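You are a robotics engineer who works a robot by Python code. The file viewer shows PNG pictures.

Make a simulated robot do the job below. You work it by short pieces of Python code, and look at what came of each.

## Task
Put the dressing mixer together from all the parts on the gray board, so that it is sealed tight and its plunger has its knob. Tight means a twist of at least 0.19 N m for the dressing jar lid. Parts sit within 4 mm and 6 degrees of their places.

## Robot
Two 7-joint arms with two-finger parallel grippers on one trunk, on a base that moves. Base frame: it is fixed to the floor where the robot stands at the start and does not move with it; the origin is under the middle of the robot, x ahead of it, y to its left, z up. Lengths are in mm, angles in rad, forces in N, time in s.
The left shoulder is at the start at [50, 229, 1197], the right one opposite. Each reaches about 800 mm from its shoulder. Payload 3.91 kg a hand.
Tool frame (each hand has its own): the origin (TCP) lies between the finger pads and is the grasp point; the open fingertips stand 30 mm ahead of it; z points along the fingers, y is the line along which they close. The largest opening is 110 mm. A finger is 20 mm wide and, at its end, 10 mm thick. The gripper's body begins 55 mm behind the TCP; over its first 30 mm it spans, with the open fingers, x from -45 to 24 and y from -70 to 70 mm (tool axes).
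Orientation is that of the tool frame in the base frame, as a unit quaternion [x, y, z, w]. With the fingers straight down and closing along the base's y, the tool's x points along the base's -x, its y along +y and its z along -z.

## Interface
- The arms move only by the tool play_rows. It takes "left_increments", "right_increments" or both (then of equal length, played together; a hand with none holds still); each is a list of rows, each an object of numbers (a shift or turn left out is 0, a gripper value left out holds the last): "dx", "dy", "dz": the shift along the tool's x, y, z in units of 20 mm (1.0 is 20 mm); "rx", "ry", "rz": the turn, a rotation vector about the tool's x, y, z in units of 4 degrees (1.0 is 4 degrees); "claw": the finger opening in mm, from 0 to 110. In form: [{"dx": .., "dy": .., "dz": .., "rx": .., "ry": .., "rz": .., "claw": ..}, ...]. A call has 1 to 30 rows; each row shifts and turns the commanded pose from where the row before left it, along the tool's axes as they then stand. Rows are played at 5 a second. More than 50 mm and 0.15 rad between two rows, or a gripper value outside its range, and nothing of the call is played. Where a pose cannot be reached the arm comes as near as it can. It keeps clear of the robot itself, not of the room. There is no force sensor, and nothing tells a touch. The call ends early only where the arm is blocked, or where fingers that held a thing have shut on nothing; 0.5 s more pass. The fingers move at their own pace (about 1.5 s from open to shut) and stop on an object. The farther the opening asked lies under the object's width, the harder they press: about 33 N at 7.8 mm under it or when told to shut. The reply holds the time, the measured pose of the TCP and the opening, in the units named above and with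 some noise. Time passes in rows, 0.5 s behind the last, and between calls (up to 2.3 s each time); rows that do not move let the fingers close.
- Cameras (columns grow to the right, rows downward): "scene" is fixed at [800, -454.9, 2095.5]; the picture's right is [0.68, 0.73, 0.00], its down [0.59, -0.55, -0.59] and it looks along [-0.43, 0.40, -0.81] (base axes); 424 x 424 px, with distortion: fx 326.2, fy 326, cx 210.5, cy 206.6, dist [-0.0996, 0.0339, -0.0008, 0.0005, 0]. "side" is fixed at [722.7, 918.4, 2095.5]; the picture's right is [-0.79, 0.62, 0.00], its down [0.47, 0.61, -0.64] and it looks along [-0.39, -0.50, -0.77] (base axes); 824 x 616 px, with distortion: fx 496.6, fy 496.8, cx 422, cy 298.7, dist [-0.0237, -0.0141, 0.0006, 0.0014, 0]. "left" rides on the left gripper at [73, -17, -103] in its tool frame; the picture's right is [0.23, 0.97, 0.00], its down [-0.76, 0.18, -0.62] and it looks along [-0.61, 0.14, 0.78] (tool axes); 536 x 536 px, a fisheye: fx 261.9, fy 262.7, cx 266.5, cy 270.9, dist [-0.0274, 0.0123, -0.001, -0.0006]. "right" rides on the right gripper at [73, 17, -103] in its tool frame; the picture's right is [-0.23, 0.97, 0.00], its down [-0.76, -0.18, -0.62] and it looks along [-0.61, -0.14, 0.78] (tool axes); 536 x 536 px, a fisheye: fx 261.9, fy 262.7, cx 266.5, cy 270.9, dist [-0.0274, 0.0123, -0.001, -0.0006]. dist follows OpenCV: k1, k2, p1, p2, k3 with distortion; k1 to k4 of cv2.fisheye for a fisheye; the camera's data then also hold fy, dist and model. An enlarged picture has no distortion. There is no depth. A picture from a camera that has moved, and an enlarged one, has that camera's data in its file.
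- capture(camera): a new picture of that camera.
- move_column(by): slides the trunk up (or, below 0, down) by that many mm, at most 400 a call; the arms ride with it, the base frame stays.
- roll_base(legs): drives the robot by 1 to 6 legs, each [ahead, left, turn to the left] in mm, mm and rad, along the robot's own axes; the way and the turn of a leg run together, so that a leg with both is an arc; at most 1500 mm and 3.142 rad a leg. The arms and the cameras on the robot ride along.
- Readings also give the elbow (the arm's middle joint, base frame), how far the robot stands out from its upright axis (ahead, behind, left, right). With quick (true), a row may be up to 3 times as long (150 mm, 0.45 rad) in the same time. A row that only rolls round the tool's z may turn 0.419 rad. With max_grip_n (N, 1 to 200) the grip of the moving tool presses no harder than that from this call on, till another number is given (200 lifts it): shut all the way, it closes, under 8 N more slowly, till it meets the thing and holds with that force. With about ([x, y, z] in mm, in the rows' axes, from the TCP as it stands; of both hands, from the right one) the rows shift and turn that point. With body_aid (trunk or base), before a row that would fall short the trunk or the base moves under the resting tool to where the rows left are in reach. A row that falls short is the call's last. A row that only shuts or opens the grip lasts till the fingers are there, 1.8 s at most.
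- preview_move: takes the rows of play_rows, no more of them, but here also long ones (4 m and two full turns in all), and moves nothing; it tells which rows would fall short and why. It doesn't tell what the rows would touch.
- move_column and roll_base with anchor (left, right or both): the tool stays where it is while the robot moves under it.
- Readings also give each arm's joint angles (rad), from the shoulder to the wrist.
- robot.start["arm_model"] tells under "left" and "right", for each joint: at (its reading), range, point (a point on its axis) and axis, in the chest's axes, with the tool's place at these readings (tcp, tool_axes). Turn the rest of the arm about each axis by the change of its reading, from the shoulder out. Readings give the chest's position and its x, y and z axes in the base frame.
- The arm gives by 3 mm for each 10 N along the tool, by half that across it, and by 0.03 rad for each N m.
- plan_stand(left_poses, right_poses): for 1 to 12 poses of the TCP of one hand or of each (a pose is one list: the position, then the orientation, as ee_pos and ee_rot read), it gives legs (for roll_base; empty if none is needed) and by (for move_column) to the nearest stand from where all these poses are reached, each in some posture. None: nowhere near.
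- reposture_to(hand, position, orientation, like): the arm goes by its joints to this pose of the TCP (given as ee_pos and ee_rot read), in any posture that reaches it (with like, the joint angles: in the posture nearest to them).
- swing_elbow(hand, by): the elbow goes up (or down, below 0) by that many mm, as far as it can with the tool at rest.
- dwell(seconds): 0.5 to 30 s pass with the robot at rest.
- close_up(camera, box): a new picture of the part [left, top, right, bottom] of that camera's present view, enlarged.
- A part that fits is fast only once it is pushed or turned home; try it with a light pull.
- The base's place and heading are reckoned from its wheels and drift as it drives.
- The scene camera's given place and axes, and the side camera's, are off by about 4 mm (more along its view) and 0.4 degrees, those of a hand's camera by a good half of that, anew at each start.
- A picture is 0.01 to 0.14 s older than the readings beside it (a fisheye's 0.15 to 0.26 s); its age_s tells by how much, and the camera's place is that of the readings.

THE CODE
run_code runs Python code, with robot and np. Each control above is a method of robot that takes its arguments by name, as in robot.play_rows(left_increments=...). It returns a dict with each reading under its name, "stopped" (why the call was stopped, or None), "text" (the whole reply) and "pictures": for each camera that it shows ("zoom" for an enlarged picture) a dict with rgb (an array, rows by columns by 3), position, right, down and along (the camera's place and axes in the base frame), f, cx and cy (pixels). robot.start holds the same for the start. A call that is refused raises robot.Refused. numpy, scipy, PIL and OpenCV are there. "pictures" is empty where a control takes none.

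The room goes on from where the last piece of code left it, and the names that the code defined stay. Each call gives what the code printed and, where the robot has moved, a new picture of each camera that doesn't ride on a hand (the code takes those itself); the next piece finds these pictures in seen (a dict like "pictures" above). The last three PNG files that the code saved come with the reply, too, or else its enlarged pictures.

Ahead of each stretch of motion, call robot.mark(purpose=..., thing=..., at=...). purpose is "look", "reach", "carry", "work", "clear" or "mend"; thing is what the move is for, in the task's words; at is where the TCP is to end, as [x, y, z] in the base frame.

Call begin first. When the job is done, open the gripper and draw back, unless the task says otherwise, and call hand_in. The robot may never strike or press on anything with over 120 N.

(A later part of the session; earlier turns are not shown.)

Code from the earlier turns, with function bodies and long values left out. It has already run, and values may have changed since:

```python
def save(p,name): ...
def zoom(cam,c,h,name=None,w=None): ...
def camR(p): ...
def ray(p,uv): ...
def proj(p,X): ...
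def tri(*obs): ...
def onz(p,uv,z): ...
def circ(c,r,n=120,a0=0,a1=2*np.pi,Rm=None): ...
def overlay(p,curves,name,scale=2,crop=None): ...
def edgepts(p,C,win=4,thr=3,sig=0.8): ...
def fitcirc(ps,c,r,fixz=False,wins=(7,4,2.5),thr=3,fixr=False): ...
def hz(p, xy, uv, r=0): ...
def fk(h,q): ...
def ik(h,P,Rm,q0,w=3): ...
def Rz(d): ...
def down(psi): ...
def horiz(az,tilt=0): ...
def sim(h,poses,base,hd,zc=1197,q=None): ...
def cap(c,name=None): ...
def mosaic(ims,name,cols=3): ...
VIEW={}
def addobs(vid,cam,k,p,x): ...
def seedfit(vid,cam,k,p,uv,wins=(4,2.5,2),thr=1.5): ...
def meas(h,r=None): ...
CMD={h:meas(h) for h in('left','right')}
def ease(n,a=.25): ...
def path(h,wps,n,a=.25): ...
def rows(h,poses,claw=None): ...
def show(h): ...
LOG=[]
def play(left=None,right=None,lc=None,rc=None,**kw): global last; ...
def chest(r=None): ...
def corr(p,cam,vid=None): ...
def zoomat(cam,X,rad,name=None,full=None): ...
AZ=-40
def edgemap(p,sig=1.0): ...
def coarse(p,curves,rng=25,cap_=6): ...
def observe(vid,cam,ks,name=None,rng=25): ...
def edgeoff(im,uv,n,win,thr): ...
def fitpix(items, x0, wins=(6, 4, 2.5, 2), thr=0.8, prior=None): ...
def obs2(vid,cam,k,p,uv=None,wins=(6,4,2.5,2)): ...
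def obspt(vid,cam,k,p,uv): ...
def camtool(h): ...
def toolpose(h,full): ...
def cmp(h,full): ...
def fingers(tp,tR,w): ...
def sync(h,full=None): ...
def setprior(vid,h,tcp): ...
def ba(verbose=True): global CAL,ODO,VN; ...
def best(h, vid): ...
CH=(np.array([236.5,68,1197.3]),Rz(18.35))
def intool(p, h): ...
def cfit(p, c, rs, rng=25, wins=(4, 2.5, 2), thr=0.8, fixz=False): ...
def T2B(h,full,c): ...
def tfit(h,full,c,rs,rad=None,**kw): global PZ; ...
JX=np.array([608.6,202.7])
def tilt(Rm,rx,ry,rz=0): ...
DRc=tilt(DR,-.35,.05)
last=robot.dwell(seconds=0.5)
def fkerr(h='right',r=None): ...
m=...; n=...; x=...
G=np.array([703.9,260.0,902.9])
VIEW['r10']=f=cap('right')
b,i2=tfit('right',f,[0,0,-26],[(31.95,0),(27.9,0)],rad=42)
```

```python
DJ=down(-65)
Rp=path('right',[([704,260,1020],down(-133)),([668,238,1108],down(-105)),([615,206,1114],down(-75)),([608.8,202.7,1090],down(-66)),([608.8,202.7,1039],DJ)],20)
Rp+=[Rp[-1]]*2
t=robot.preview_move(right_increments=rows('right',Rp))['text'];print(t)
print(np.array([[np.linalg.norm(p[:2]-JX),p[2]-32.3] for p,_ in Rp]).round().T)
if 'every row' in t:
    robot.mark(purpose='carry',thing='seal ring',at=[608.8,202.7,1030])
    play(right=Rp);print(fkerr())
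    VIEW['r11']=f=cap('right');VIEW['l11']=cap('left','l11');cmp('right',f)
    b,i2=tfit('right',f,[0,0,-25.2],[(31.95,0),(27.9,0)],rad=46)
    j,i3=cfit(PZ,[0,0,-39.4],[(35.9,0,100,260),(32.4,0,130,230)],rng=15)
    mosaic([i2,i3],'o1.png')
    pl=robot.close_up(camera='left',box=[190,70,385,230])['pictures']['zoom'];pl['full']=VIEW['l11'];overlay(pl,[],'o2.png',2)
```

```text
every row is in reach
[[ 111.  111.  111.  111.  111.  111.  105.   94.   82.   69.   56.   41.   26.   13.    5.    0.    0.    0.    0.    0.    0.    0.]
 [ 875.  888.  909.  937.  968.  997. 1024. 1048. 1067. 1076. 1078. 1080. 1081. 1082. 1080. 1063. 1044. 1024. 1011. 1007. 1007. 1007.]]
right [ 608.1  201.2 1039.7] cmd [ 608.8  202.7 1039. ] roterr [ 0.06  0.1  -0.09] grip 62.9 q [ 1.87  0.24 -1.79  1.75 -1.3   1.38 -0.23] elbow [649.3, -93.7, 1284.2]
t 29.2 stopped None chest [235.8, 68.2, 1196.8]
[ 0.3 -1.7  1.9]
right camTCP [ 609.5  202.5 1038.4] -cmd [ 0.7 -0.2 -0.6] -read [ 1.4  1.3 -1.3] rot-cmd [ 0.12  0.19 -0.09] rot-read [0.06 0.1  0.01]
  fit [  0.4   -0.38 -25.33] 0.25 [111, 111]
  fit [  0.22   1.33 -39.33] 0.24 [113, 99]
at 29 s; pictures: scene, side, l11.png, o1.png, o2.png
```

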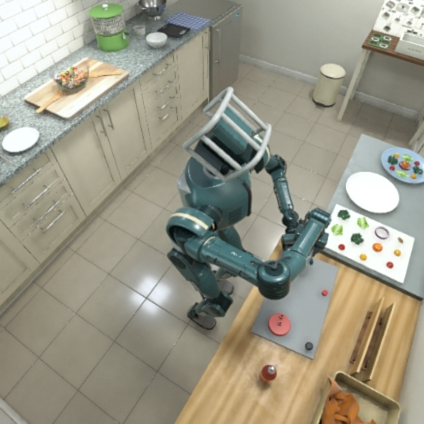

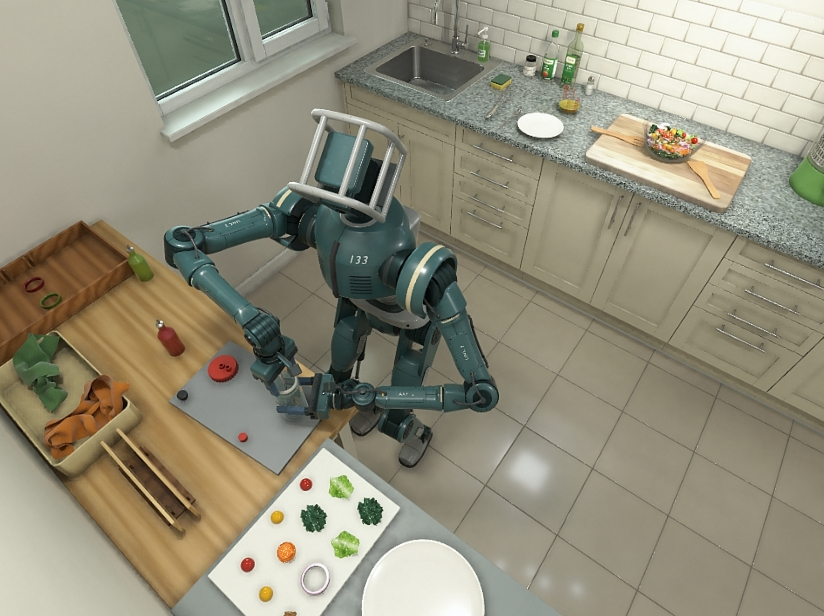

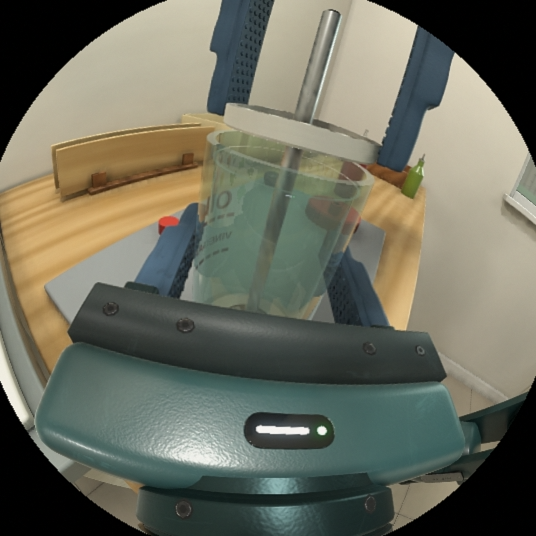

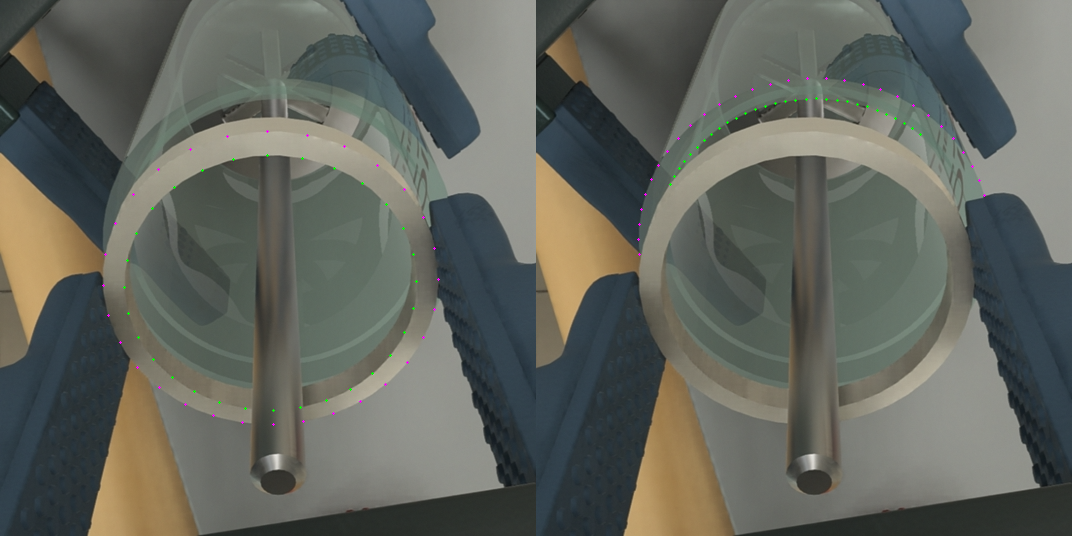

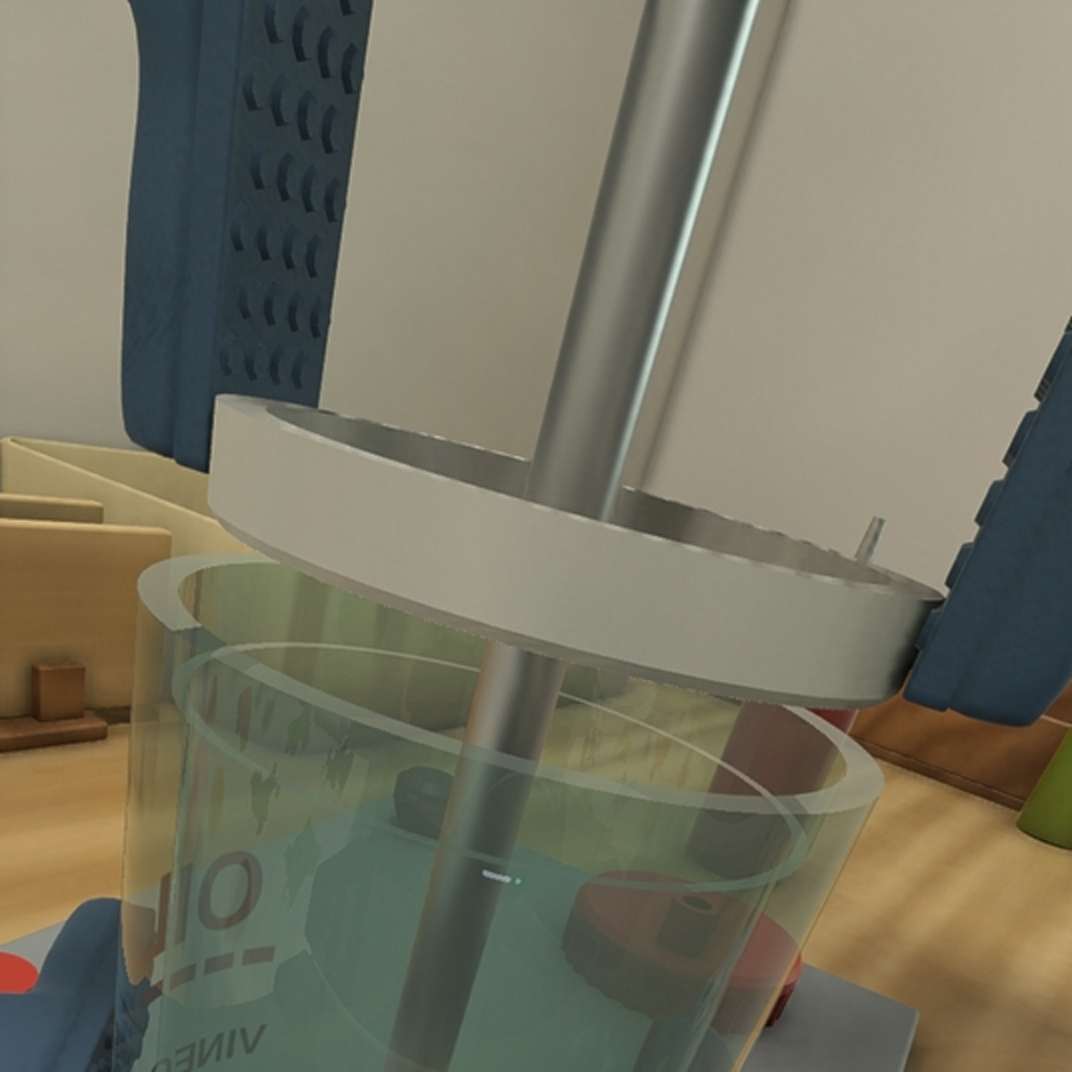

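```python
a,i1=tfit('right',VIEW['r11'],[1,.7,25],[(2.5,0),(4,-1.5)])
PL_=intool(pl,'left')
jl,i2=cfit(PL_,[7.3,0,53],[(35.9,0,60,290),(32.4,0,60,290)],rng=15)
rl,i3=cfit(PL_,[7.3,-1.5,67],[(31.95,0,80,280),(31.95,-7,110,250),(27.9,0,80,280)],rng=15)
print('left: jar-ring',Rz(AZ)@(jl-rl),'right:',Rz(-65)@(j-b),'rod-jar',Rz(-65)@(a-j))
mosaic([i1,i2,i3],'o1.png')
```

```text
fit [ 0.5   0.53 25.11] 0.24 [117, 110]
  fit [10.9  -1.97 53.11] 0.51 [89, 79]
  fit [36.95 -7.51 66.59] 0.85 [82, 5, 79]
left: jar-ring [-16.39238876  20.9870431  -13.47744986] right: [  1.46910131   0.88492491 -14.00348086] rod-jar [-0.60196892 -0.59552189 64.43603146]
at 29 s; pictures: o1.png
```

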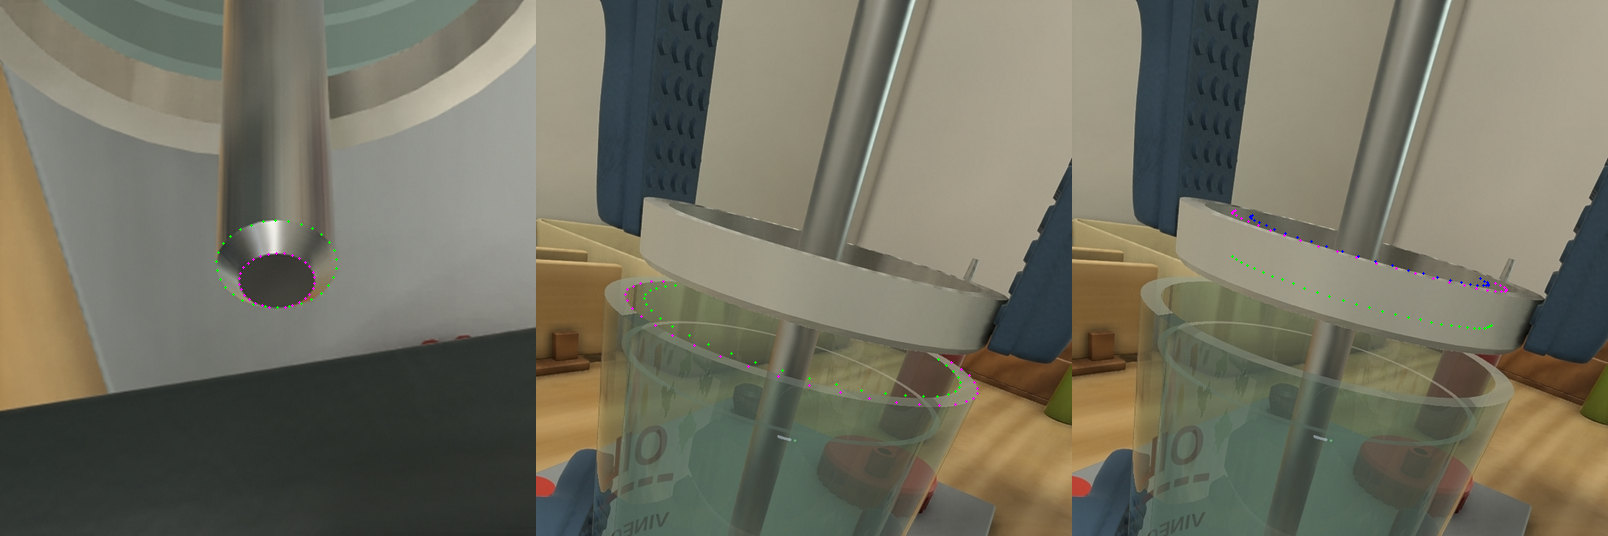

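```python
def sil(p,uvl,uvr,r):
    o,d1=ray(p,uvl);_,d2=ray(p,uvr);a1=np.arctan2(d1[1],d1[0]);a2=np.arctan2(d2[1],d2[0]);h=abs(a1-a2)/2;m=(a1+a2)/2;L=r/np.sin(h)
    zs=[o[2]+L*np.cos(h)*d[2]/np.hypot(d[0],d[1]) for d in(d1,d2)]
    return np.array([o[0]+L*np.cos(m),o[1]+L*np.sin(m),np.mean(zs)]),np.round(zs,1)
h2=lambda u,v:((u+.5)/2-.5,(v+.5)/2-.5)
jl=sil(PL_,h2(138,584),h2(884.5,779),35.9);rl=sil(PL_,h2(216,398),h2(942.5,601),31.95);print(jl,rl,Rz(AZ)@(jl[0]-rl[0]))
```

```text
(array([ 5.87105164,  0.82323384, 54.46763905]), array([53.9, 55. ])) (array([ 4.8915368 , -0.64217829, 68.5116113 ]), array([68.4, 68.6])) [  1.69230066   0.49295081 -14.04397226]
at 29 s; pictures: none, as the robot has not moved
```

```python
JX=np.array([610.3,203.35])
play(right=[(np.array([*JX,z]),DJ) for z in(1037,1034.5,1032.5,1031,1030,1030,1030)]);print(fkerr())
VIEW['r12']=f=cap('right');VIEW['l12']=cap('left')
b,i2=tfit('right',f,[0,0,-25.2],[(31.95,0),(27.9,0)],rad=46)
j,i3=cfit(PZ,[0,0,-30.4],[(35.9,0,110,250)],rng=8)
a,i1=tfit('right',f,[.5,-1,34],[(2.5,0),(4,-1.5)])
mosaic([i3,i1],'o1.png')
def lview(name='o2.png',box=[190,70,385,230],s=2):
    full=cap('left');p=robot.close_up(camera='left',box=box)['pictures']['zoom'];p['full']=full;overlay(p,[],name,s);return intool(p,'left')
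PL_=lview()
```

```text
right [ 610.8  203.3 1033.4] cmd [ 610.3  203.4 1030. ] roterr [ 0.29 -0.18 -0.35] grip 62.9 q [ 1.86  0.23 -1.8   1.75 -1.33  1.36 -0.22] elbow [650.2, -91.0, 1279.6]
t 30.7 stopped None chest [235.5, 67.9, 1196.8]
[ 2.3 -0.4  3.9]
  fit [  0.28  -0.35 -25.13] 0.24 [110, 112]
  fit [  0.26  -2.21 -32.27] 0.17 [100]
  fit [ 0.61 -2.59 31.82] 0.25 [79, 87]
at 31 s; pictures: scene, side, o1.png, o2.png
```

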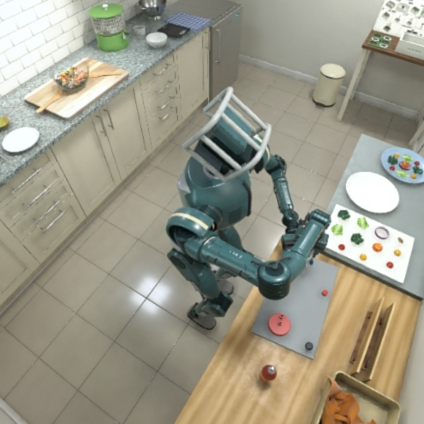

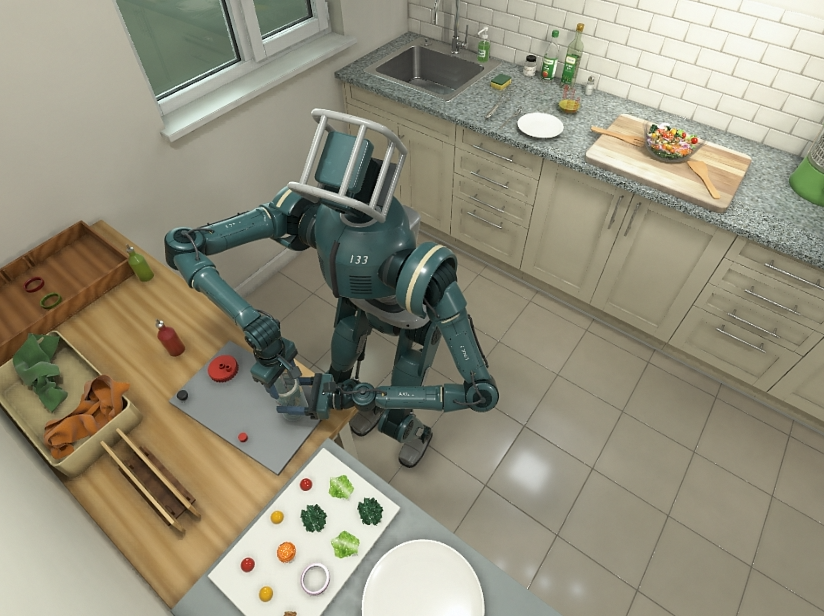

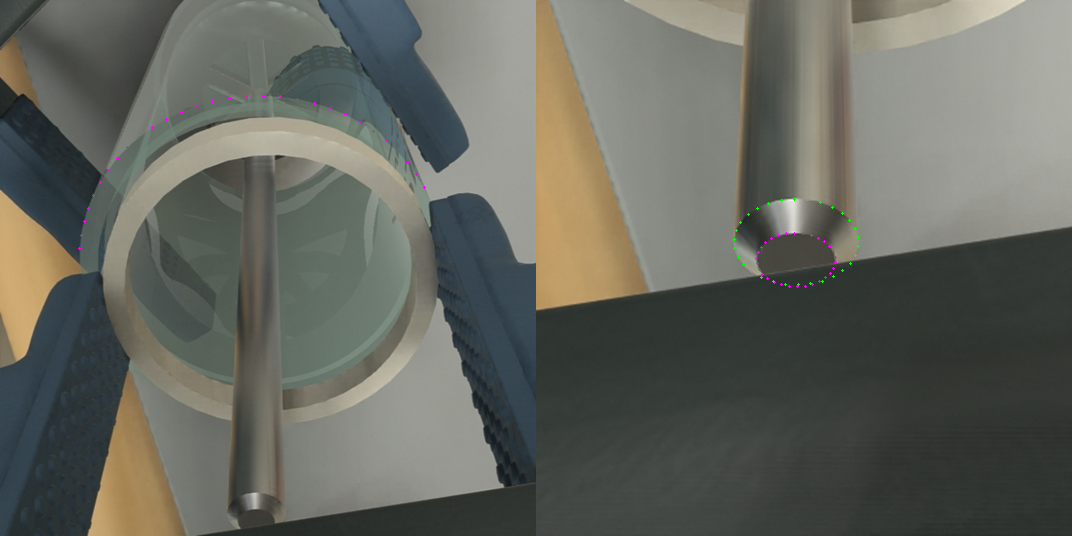

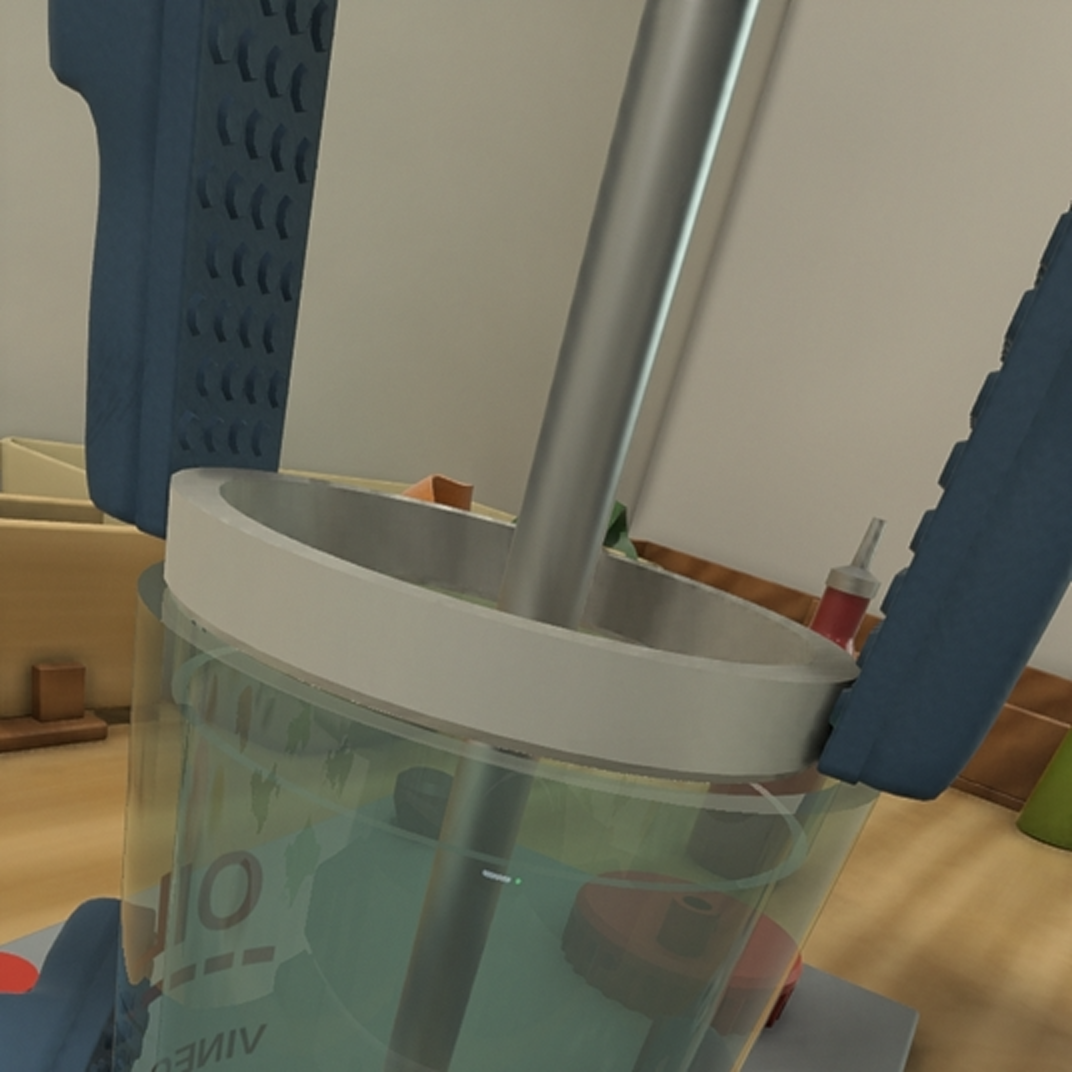

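```python
JX=np.array([609.0,202.7])
play(right=[(np.array([610.0,203.2,1031.8]),DJ)]+[(np.array([*JX,1032]),DJ)]*3);print(fkerr())
f=cap('right')
b,i2=tfit('right',f,[0,0,-25.2],[(31.95,0),(27.9,0)],rad=46)
j,i3=cfit(PZ,[0,0,-32],[(35.9,0,110,250)],rng=8)
a,i1=tfit('right',f,[.5,-1,32],[(2.5,0),(4,-1.5)])
mosaic([i3,i1],'o1.png');PL_=lview()
for c,r in LOG[-3:]:print(r['right_joint angles'])
```

```text
right [ 610.6  203.1 1033.5] cmd [ 609.   202.7 1032. ] roterr [ 0.29 -0.18 -0.09] grip 62.9 q [ 1.86  0.24 -1.8   1.75 -1.32  1.36 -0.22] elbow [653.7, -92.1, 1280.7]
t 31.6 stopped None chest [235.8, 68.2, 1196.7]
[ 3.1 -0.5  2.5]
  fit [  0.29  -0.32 -25.13] 0.23 [112, 111]
  fit [  0.29  -2.19 -32.48] 0.2 [109]
  fit [ 0.51 -2.43 31.92] 0.25 [74, 84]
[1.869, 0.239, -1.791, 1.754, -1.304, 1.375, -0.227]
[1.857, 0.234, -1.801, 1.747, -1.326, 1.363, -0.225]
[1.859, 0.236, -1.801, 1.751, -1.325, 1.363, -0.225]
at 32 s; pictures: scene, side, o1.png, o2.png
```

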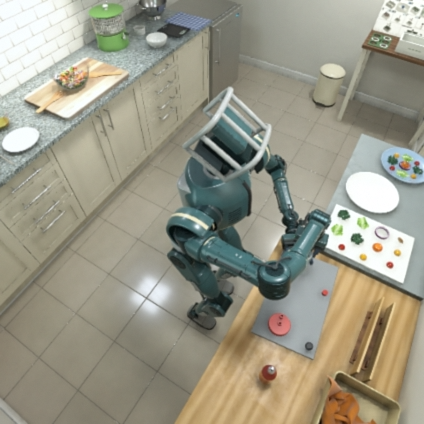

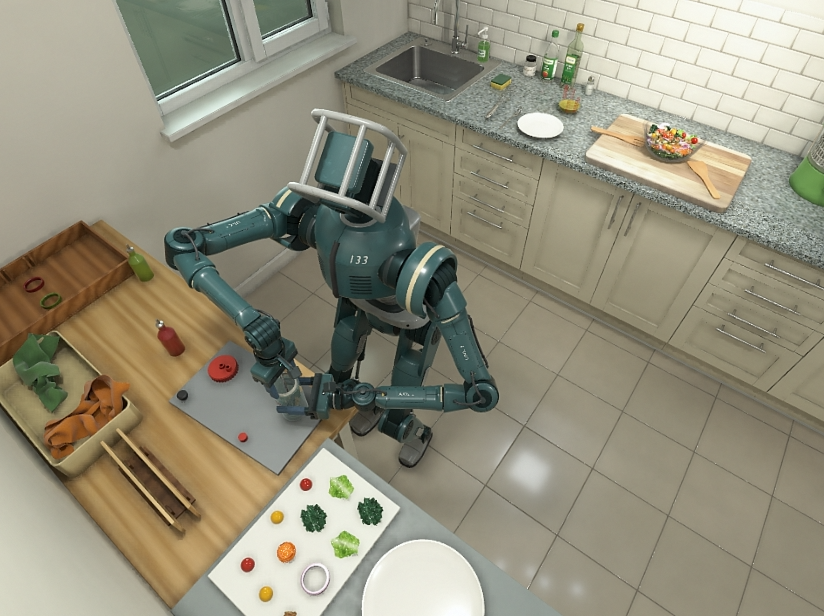

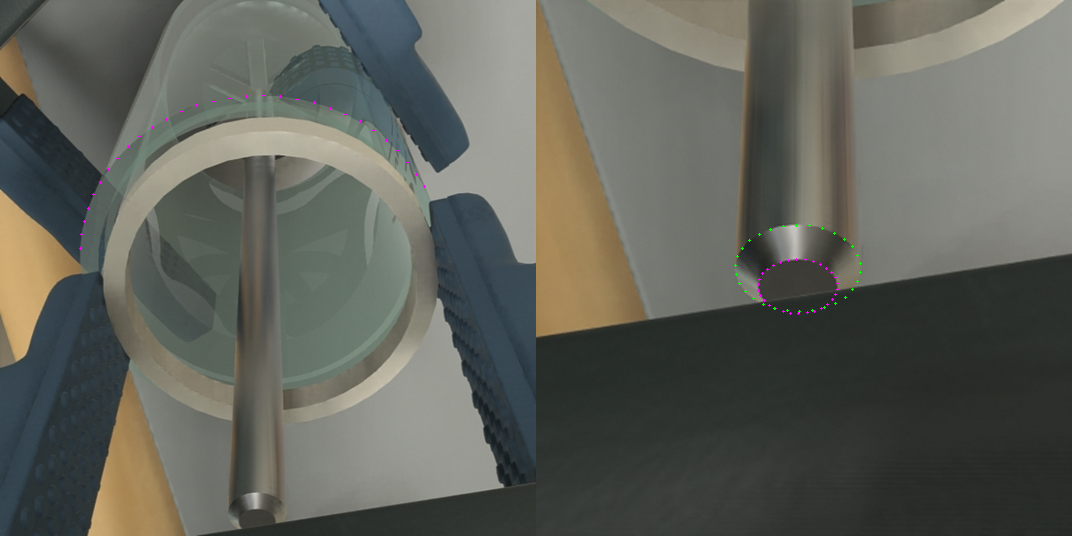

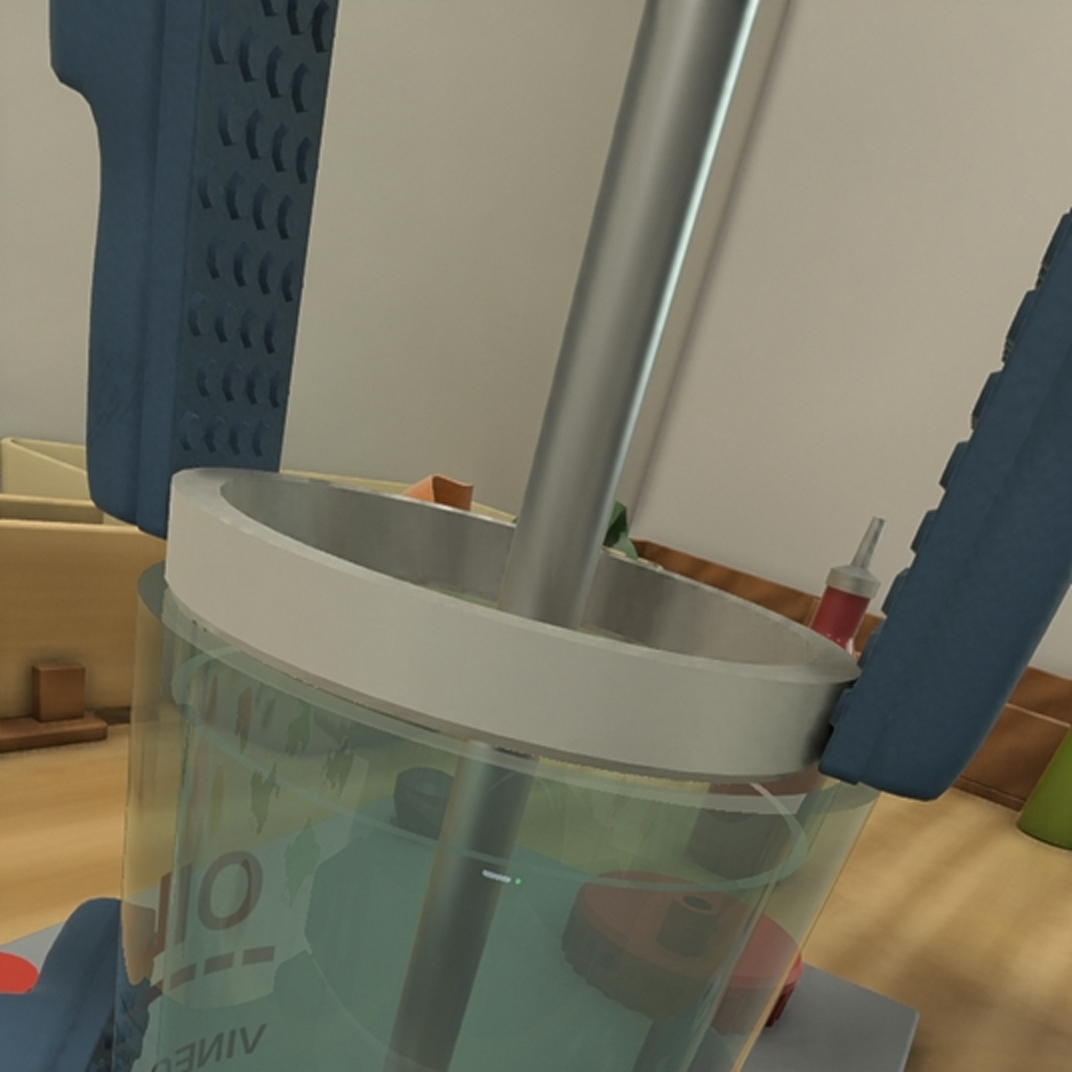

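```python
JX=np.array([607.5,202.0])
play(right=[(np.array([608.2,202.3,1032.3]),DJ)]+[(np.array([*JX,1032.3]),DJ)]*3);print(fkerr(),last['right_joint angles'])
f=cap('right')
b,i2=tfit('right',f,[0,0,-25.2],[(31.95,0),(27.9,0)],rad=46)
j,i3=cfit(PZ,[0,0,-32],[(35.9,0,110,250)],rng=8)
a,i1=tfit('right',f,[.5,-1,32],[(2.5,0),(4,-1.5)])
mosaic([i3,i1],'o1.png');PL_=lview()
```

```text
right [ 609.4  201.2 1032.4] cmd [ 607.5  202.  1032.3] roterr [ 0.19 -0.12 -0.09] grip 62.9 q [ 1.86  0.24 -1.8   1.75 -1.32  1.36 -0.22] elbow [652.7, -90.5, 1277.9]
t 32.5 stopped None chest [235.8, 68.1, 1196.7]
[ 3.3 -0.9  1.3] [1.857, 0.237, -1.801, 1.754, -1.323, 1.365, -0.222]
  fit [  0.18  -0.29 -24.91] 0.25 [105, 109]
  fit [ -0.44  -0.04 -31.64] 0.24 [106]
  fit [-0.16 -0.55 32.84] 0.21 [75, 85]
at 33 s; pictures: scene, side, o1.png, o2.png
```

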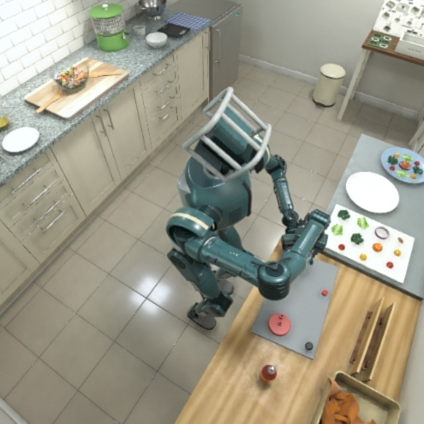

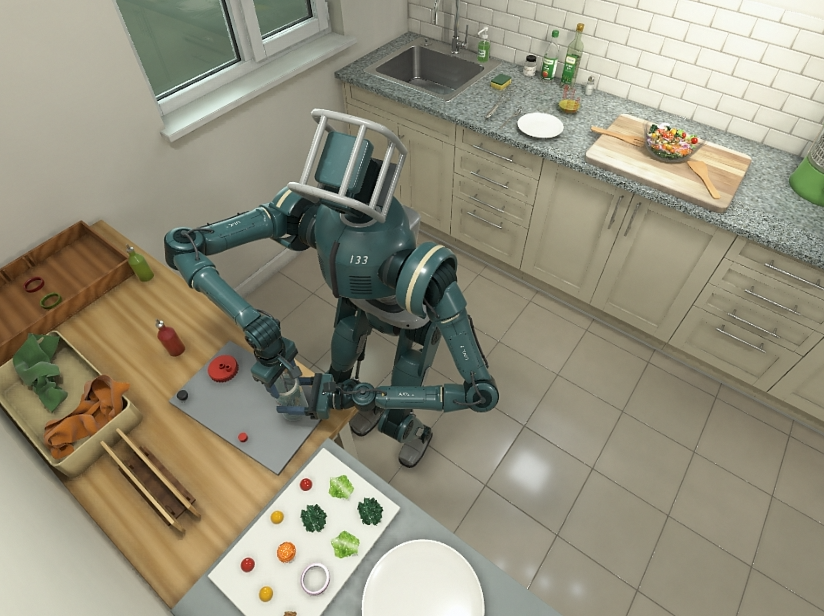

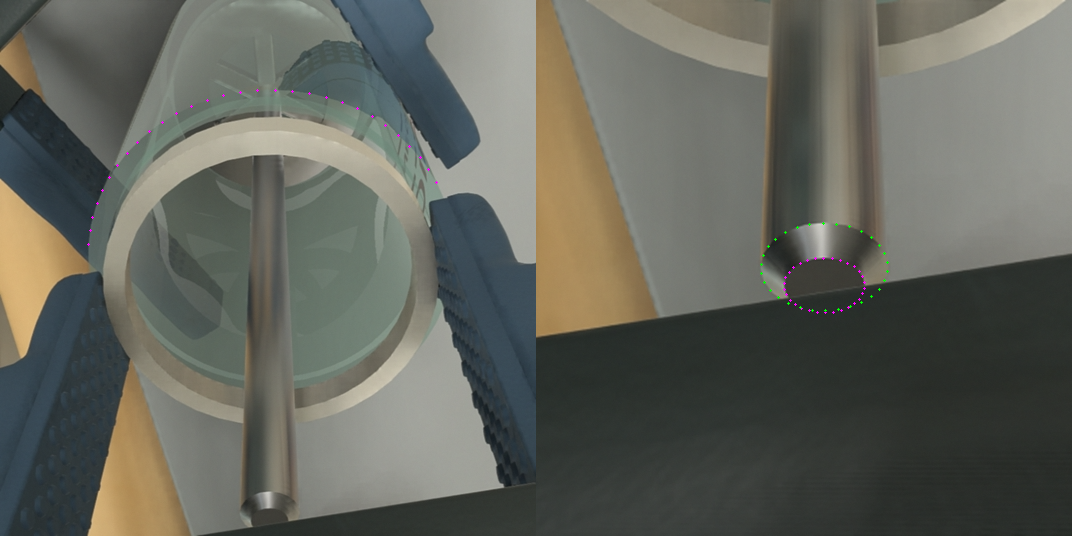

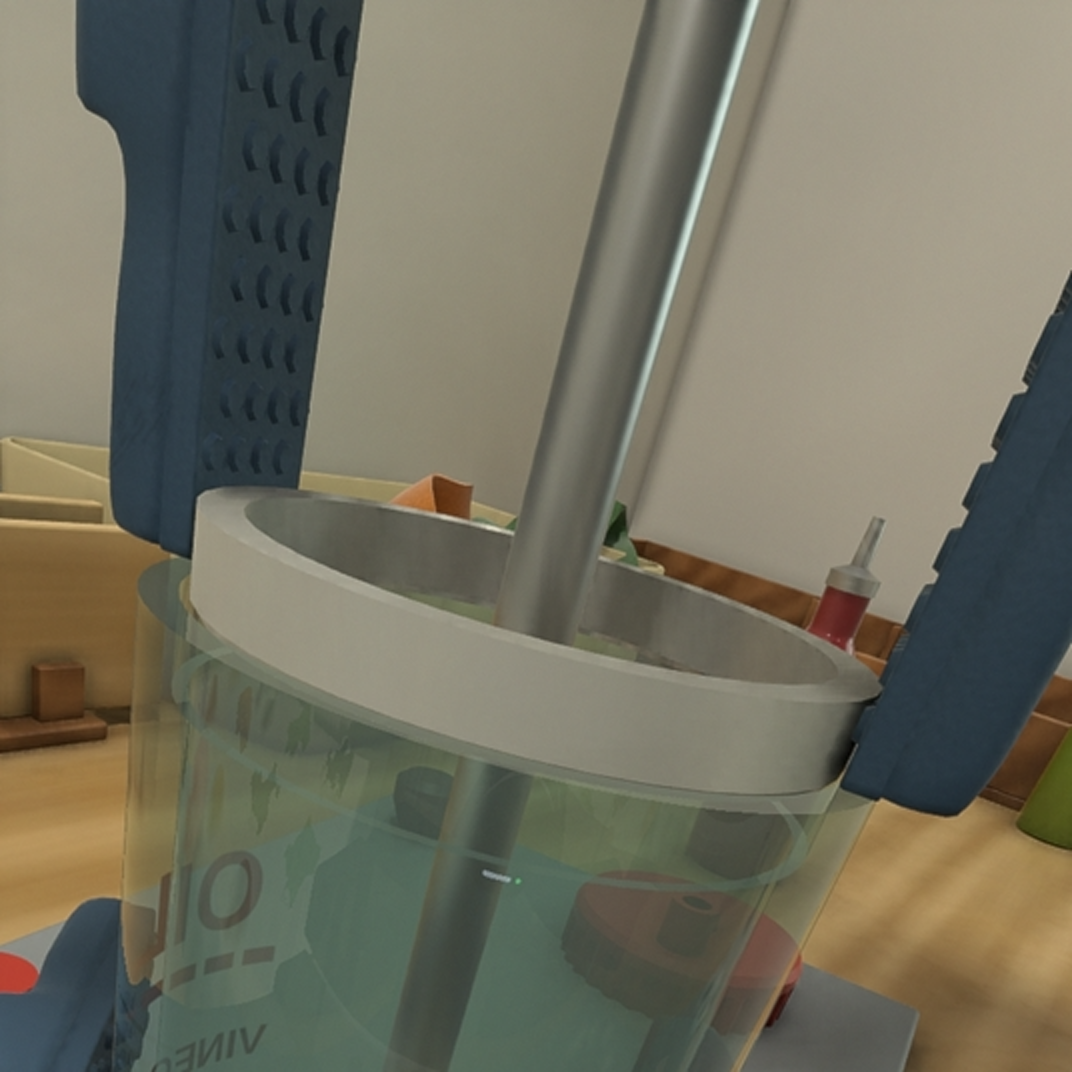

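```python
JX=np.array([607.6,202.4])
play(right=[(np.array([*JX,1031.3]),DJ)]+[(np.array([*JX,1030.4]),DJ)]*5,rc={3:72});print(fkerr(),last['right_joint angles'])
f=cap('right')
b,i2=tfit('right',f,[0,0,-30],[(31.95,0),(27.9,0)],rad=46)
j,i3=cfit(PZ,[0,0,-30.5],[(35.9,0,110,250)],rng=8)
mosaic([i2,i3],'o1.png');PL_=lview()
```

```text
right [ 608.6  201.8 1032. ] cmd [ 607.6  202.4 1030.4] roterr [ 0.13 -0.22 -0.09] grip 71.9 q [ 1.86  0.23 -1.8   1.76 -1.33  1.36 -0.22] elbow [653.6, -87.9, 1281.3]
t 34.0 stopped None chest [235.7, 68.1, 1196.8]
[ 2.4 -0.9  2.2] [1.857, 0.234, -1.803, 1.756, -1.326, 1.363, -0.218]
  fit [  0.5    0.13 -31.51] 0.24 [110, 115]
  fit [  0.36   0.44 -30.84] 0.2 [106]
at 34 s; pictures: scene, side, o1.png, o2.png
```

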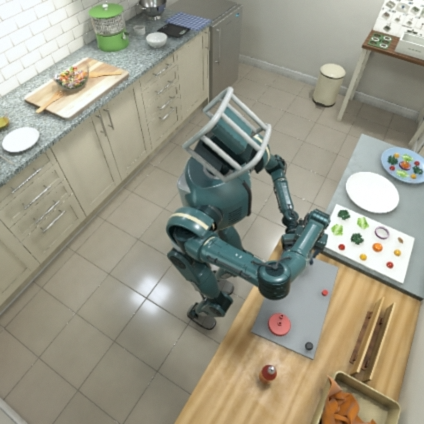

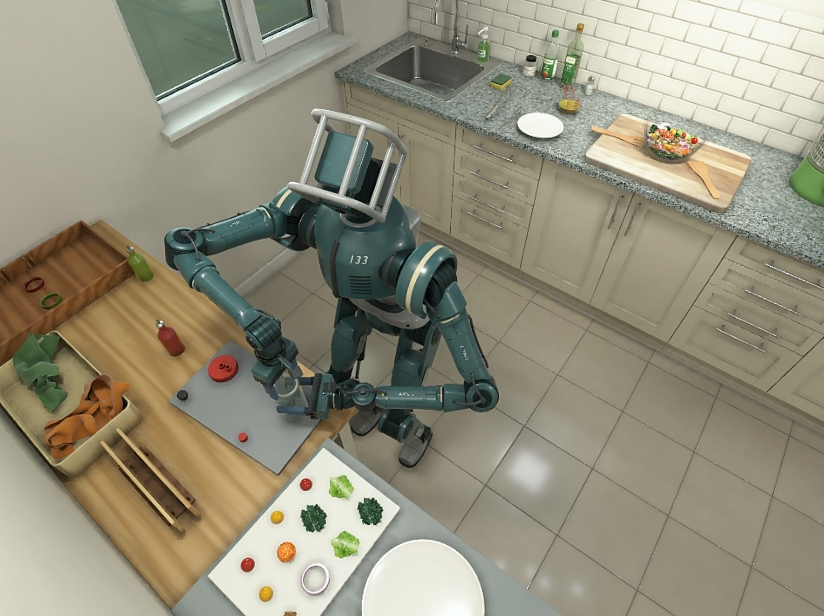

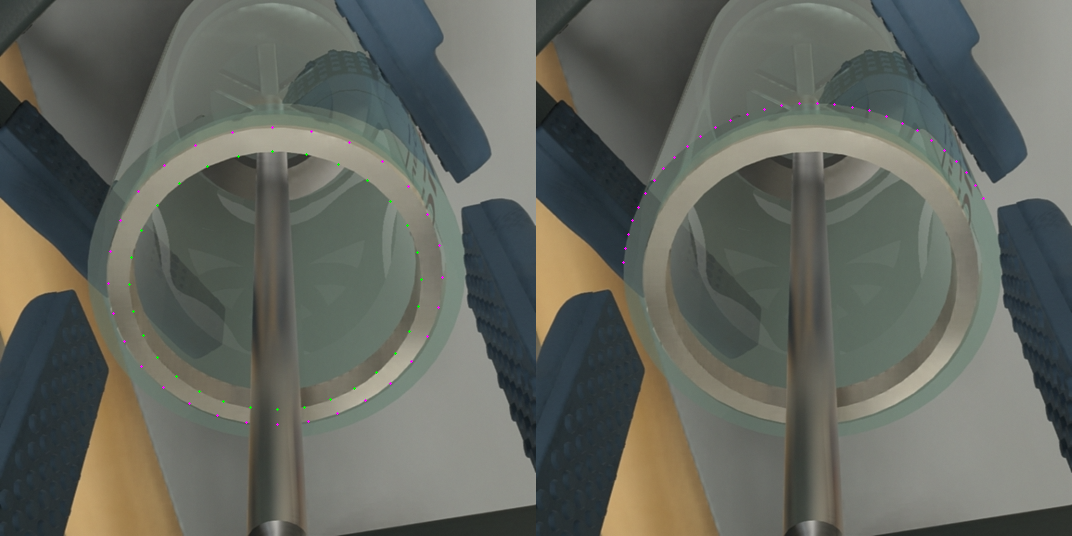

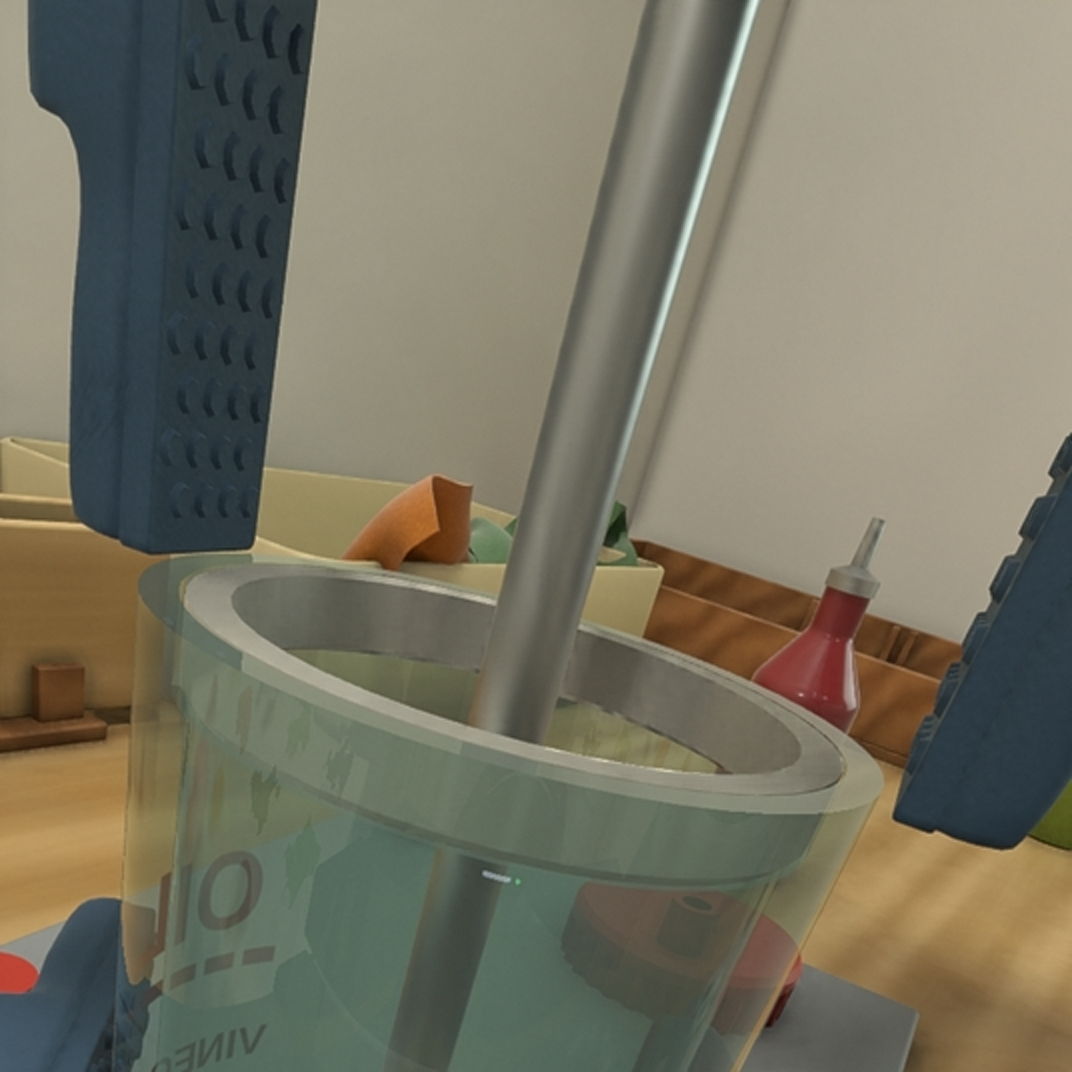

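```python
DL=down(20)
Rp=path('right',[([610,197,1046],down(-65)),([632,150,1056],down(-58)),([700,-5,1010],down(5)),([710.8,-32,936],DL)],16)
Rp+=[Rp[-1]]
t=robot.preview_move(right_increments=rows('right',Rp))['text'];print(t)
if 'every row' in t:
    robot.mark(purpose='reach',thing='dressing jar lid',at=[710.8,-32,905])
    play(right=Rp,rc={2:104});print(fkerr())
    VIEW['r13']=f=cap('right','r13');cmp('right',f)
    b,i2=tfit('right',f,[0,0,-38.5],[(8,0),(4.45,0)],rad=22)
    c,i3=tfit('right',f,b-[0,0,8],[(40,0)],rad=56,rng=0,wins=(8,5,3))
    mosaic([i2,i3],'o1.png');overlay(PZ,[],'o2.png',2);PZL=PZ
```

```text
every row is in reach
right [710.1 -32.4 935.7] cmd [710.8 -32.  936. ] roterr [-0.23 -0.04 -0.19] grip 103.7 q [ 1.68  0.96 -1.94  1.95 -1.62  1.3  -2.18] elbow [614.0, -304.2, 1209.0]
t 37.6 stopped None chest [236.1, 68.3, 1194.7]
[-0.  -0.9  3. ]
right camTCP [710.7 -31.6 935.4] -cmd [-0.1  0.4 -0.6] -read [ 0.6  0.8 -0.3] rot-cmd [-0.13 -0.17 -0.05] rot-read [ 0.09 -0.13  0.14]
  fit [  0.96  -1.07 -38.66] 0.51 [117, 120]
  fit [ -0.6   -0.86 -45.61] 0.24 [120]
at 38 s; pictures: scene, side, r13.png, o1.png, o2.png
```

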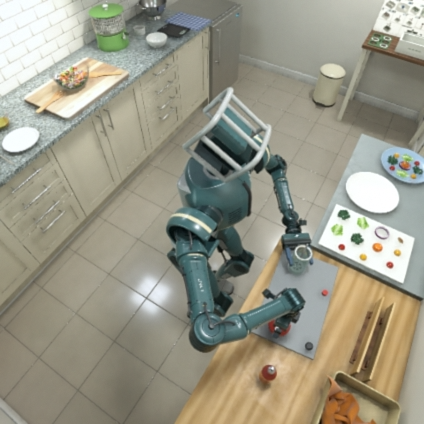

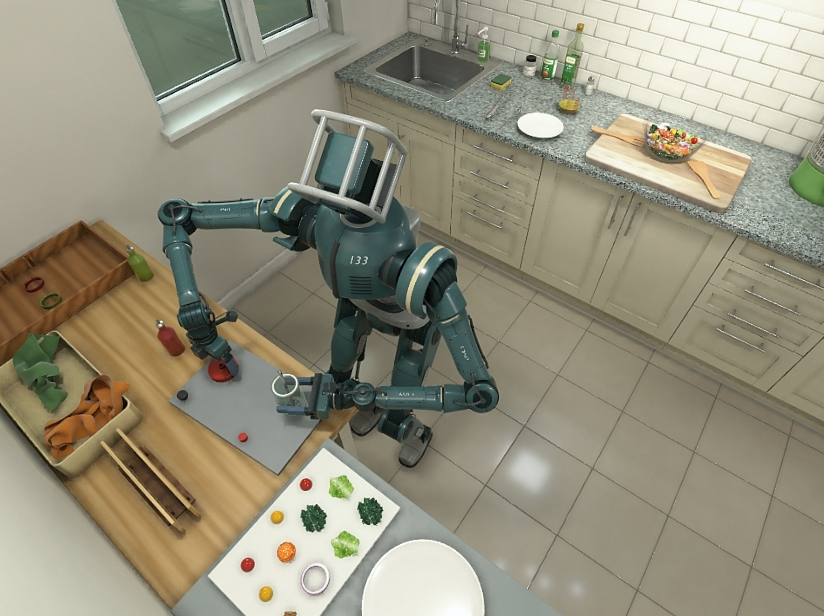

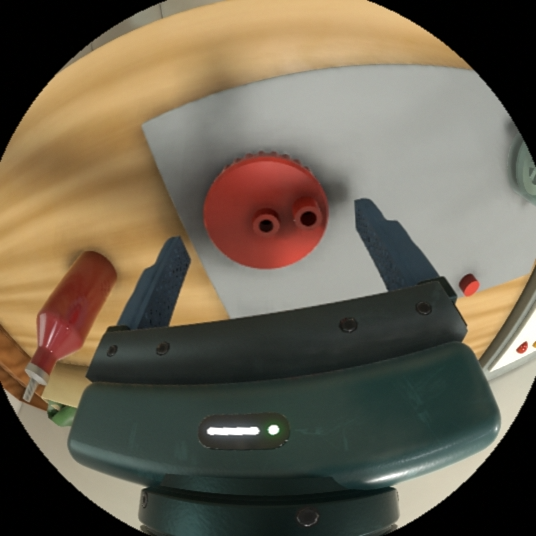

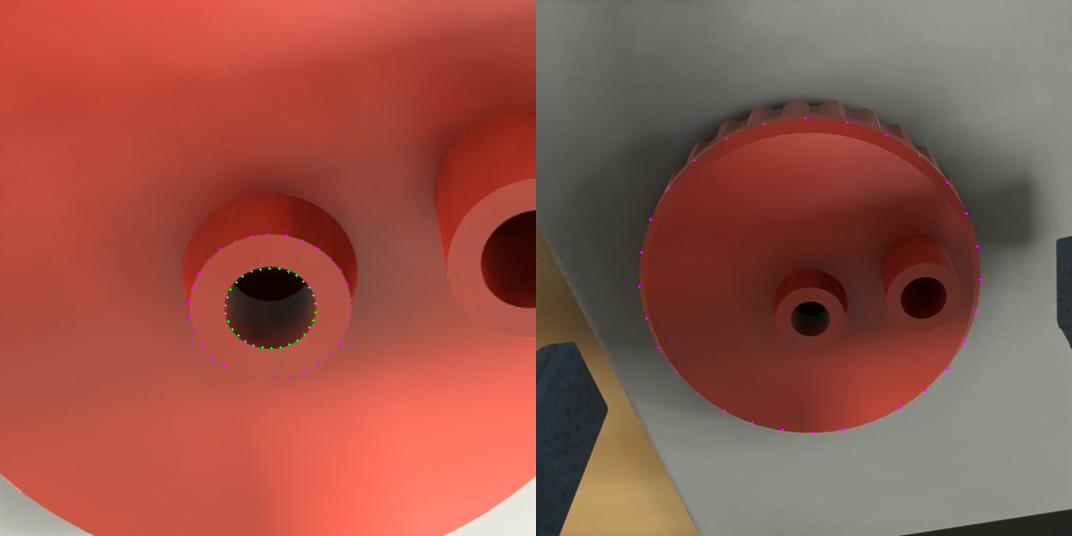

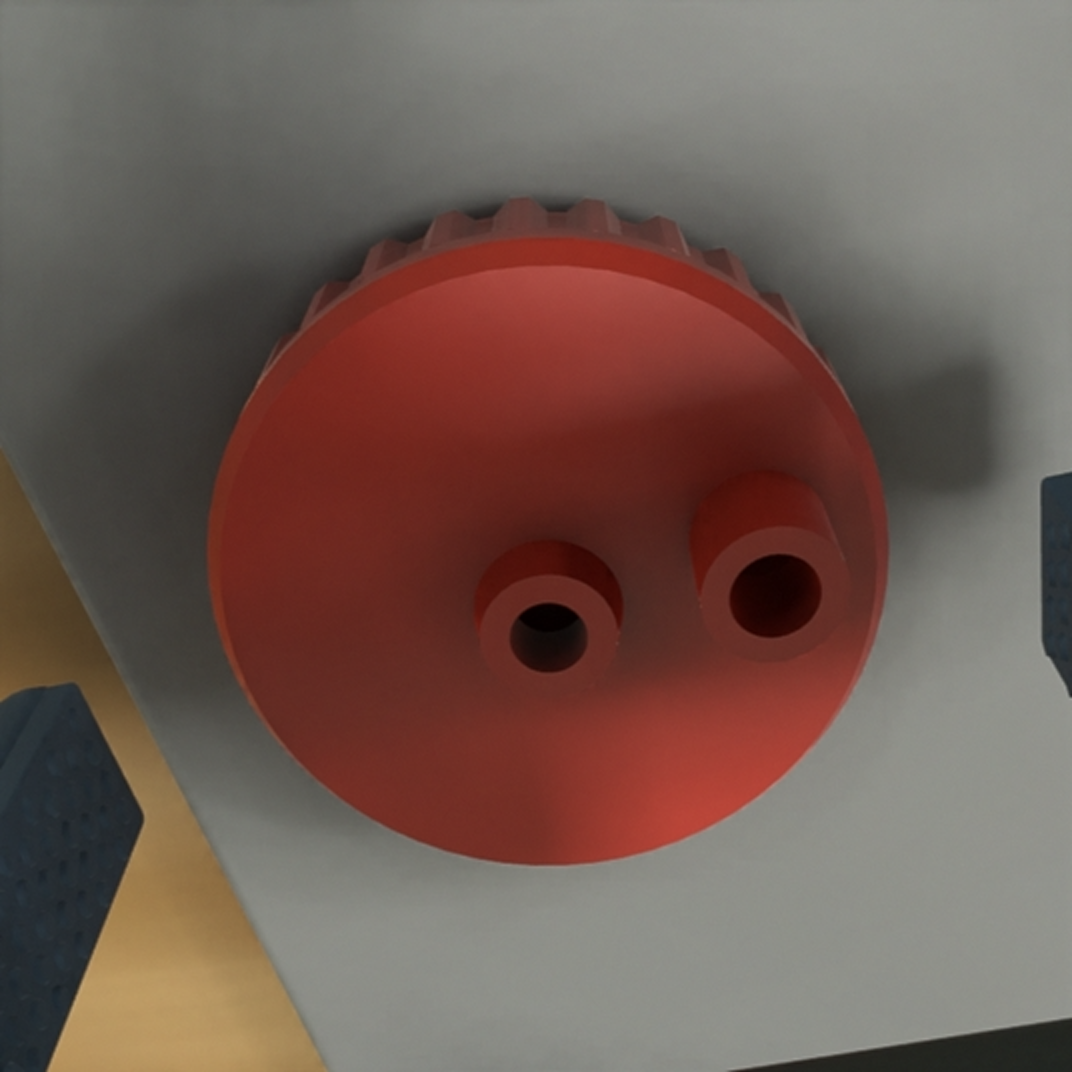

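```python
b,_=tfit('right',VIEW['r13'],[1,-1,-38.7],[(8,0,90,270),(4.5,0)],rad=22,rng=0);PB=PZ
x,m,n=fitpix([(PZL,lambda y:circ([b[0],b[1],y[0]],y[1]))],[-49,41]);print('outer',x,m,n)
x2,m,n=fitpix([(PZL,lambda y:circ([b[0],b[1],y[0]],y[1],90,1.6,4.7))],[-47,39],(3,2,2));print('top',x2,m,n)
x3,m,n=fitpix([(PB,lambda y:circ([b[0],b[1],y[0]],y[1],90,1.7,4.6))],[-47,9]);print('boss base',x3,m,n)
print('hole bottom',hz(PB,b,(270,300),4.5),'skirt bottom',hz(PZL,b,h2(521,197),x[1]))
sp,i3=cfit(PZL,b+[-3.3,25.7,8],[(4.9,0),(8,0,90,270)],rng=10);print(sp-b,np.hypot(*(sp-b)[:2]))
show('left');print(last['left_joint angles'])
```

```text
fit [  0.88  -1.07 -38.48] 0.23 [118, 120]
outer [-48.44664179  40.79127928] 0.47 [113]
top [-45.42186916  38.81505232] 0.21 [90]
boss base [-45.45505209   8.97639576] 0.25 [90]
hole bottom [-30.2, -46.5] skirt bottom [-66.5, -441.0]
  fit [ -2.51  24.56 -31.02] 0.01 [120, 115]
[-3.39222553 25.63628681  7.46492109] 25.859744687462822
left [605.2 207.  946.6] cmd [605.2 207.  946.3] roterr [ 0.35 -0.21  0.26] grip 70.9 q [ 0.26  0.73 -0.96  2.05 -0.84  0.   -1.69] elbow [217.3, 507.5, 962.3]
[0.262, 0.73, -0.955, 2.049, -0.836, 0.003, -1.689]
at 38 s; pictures: 180_zoom.png
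```

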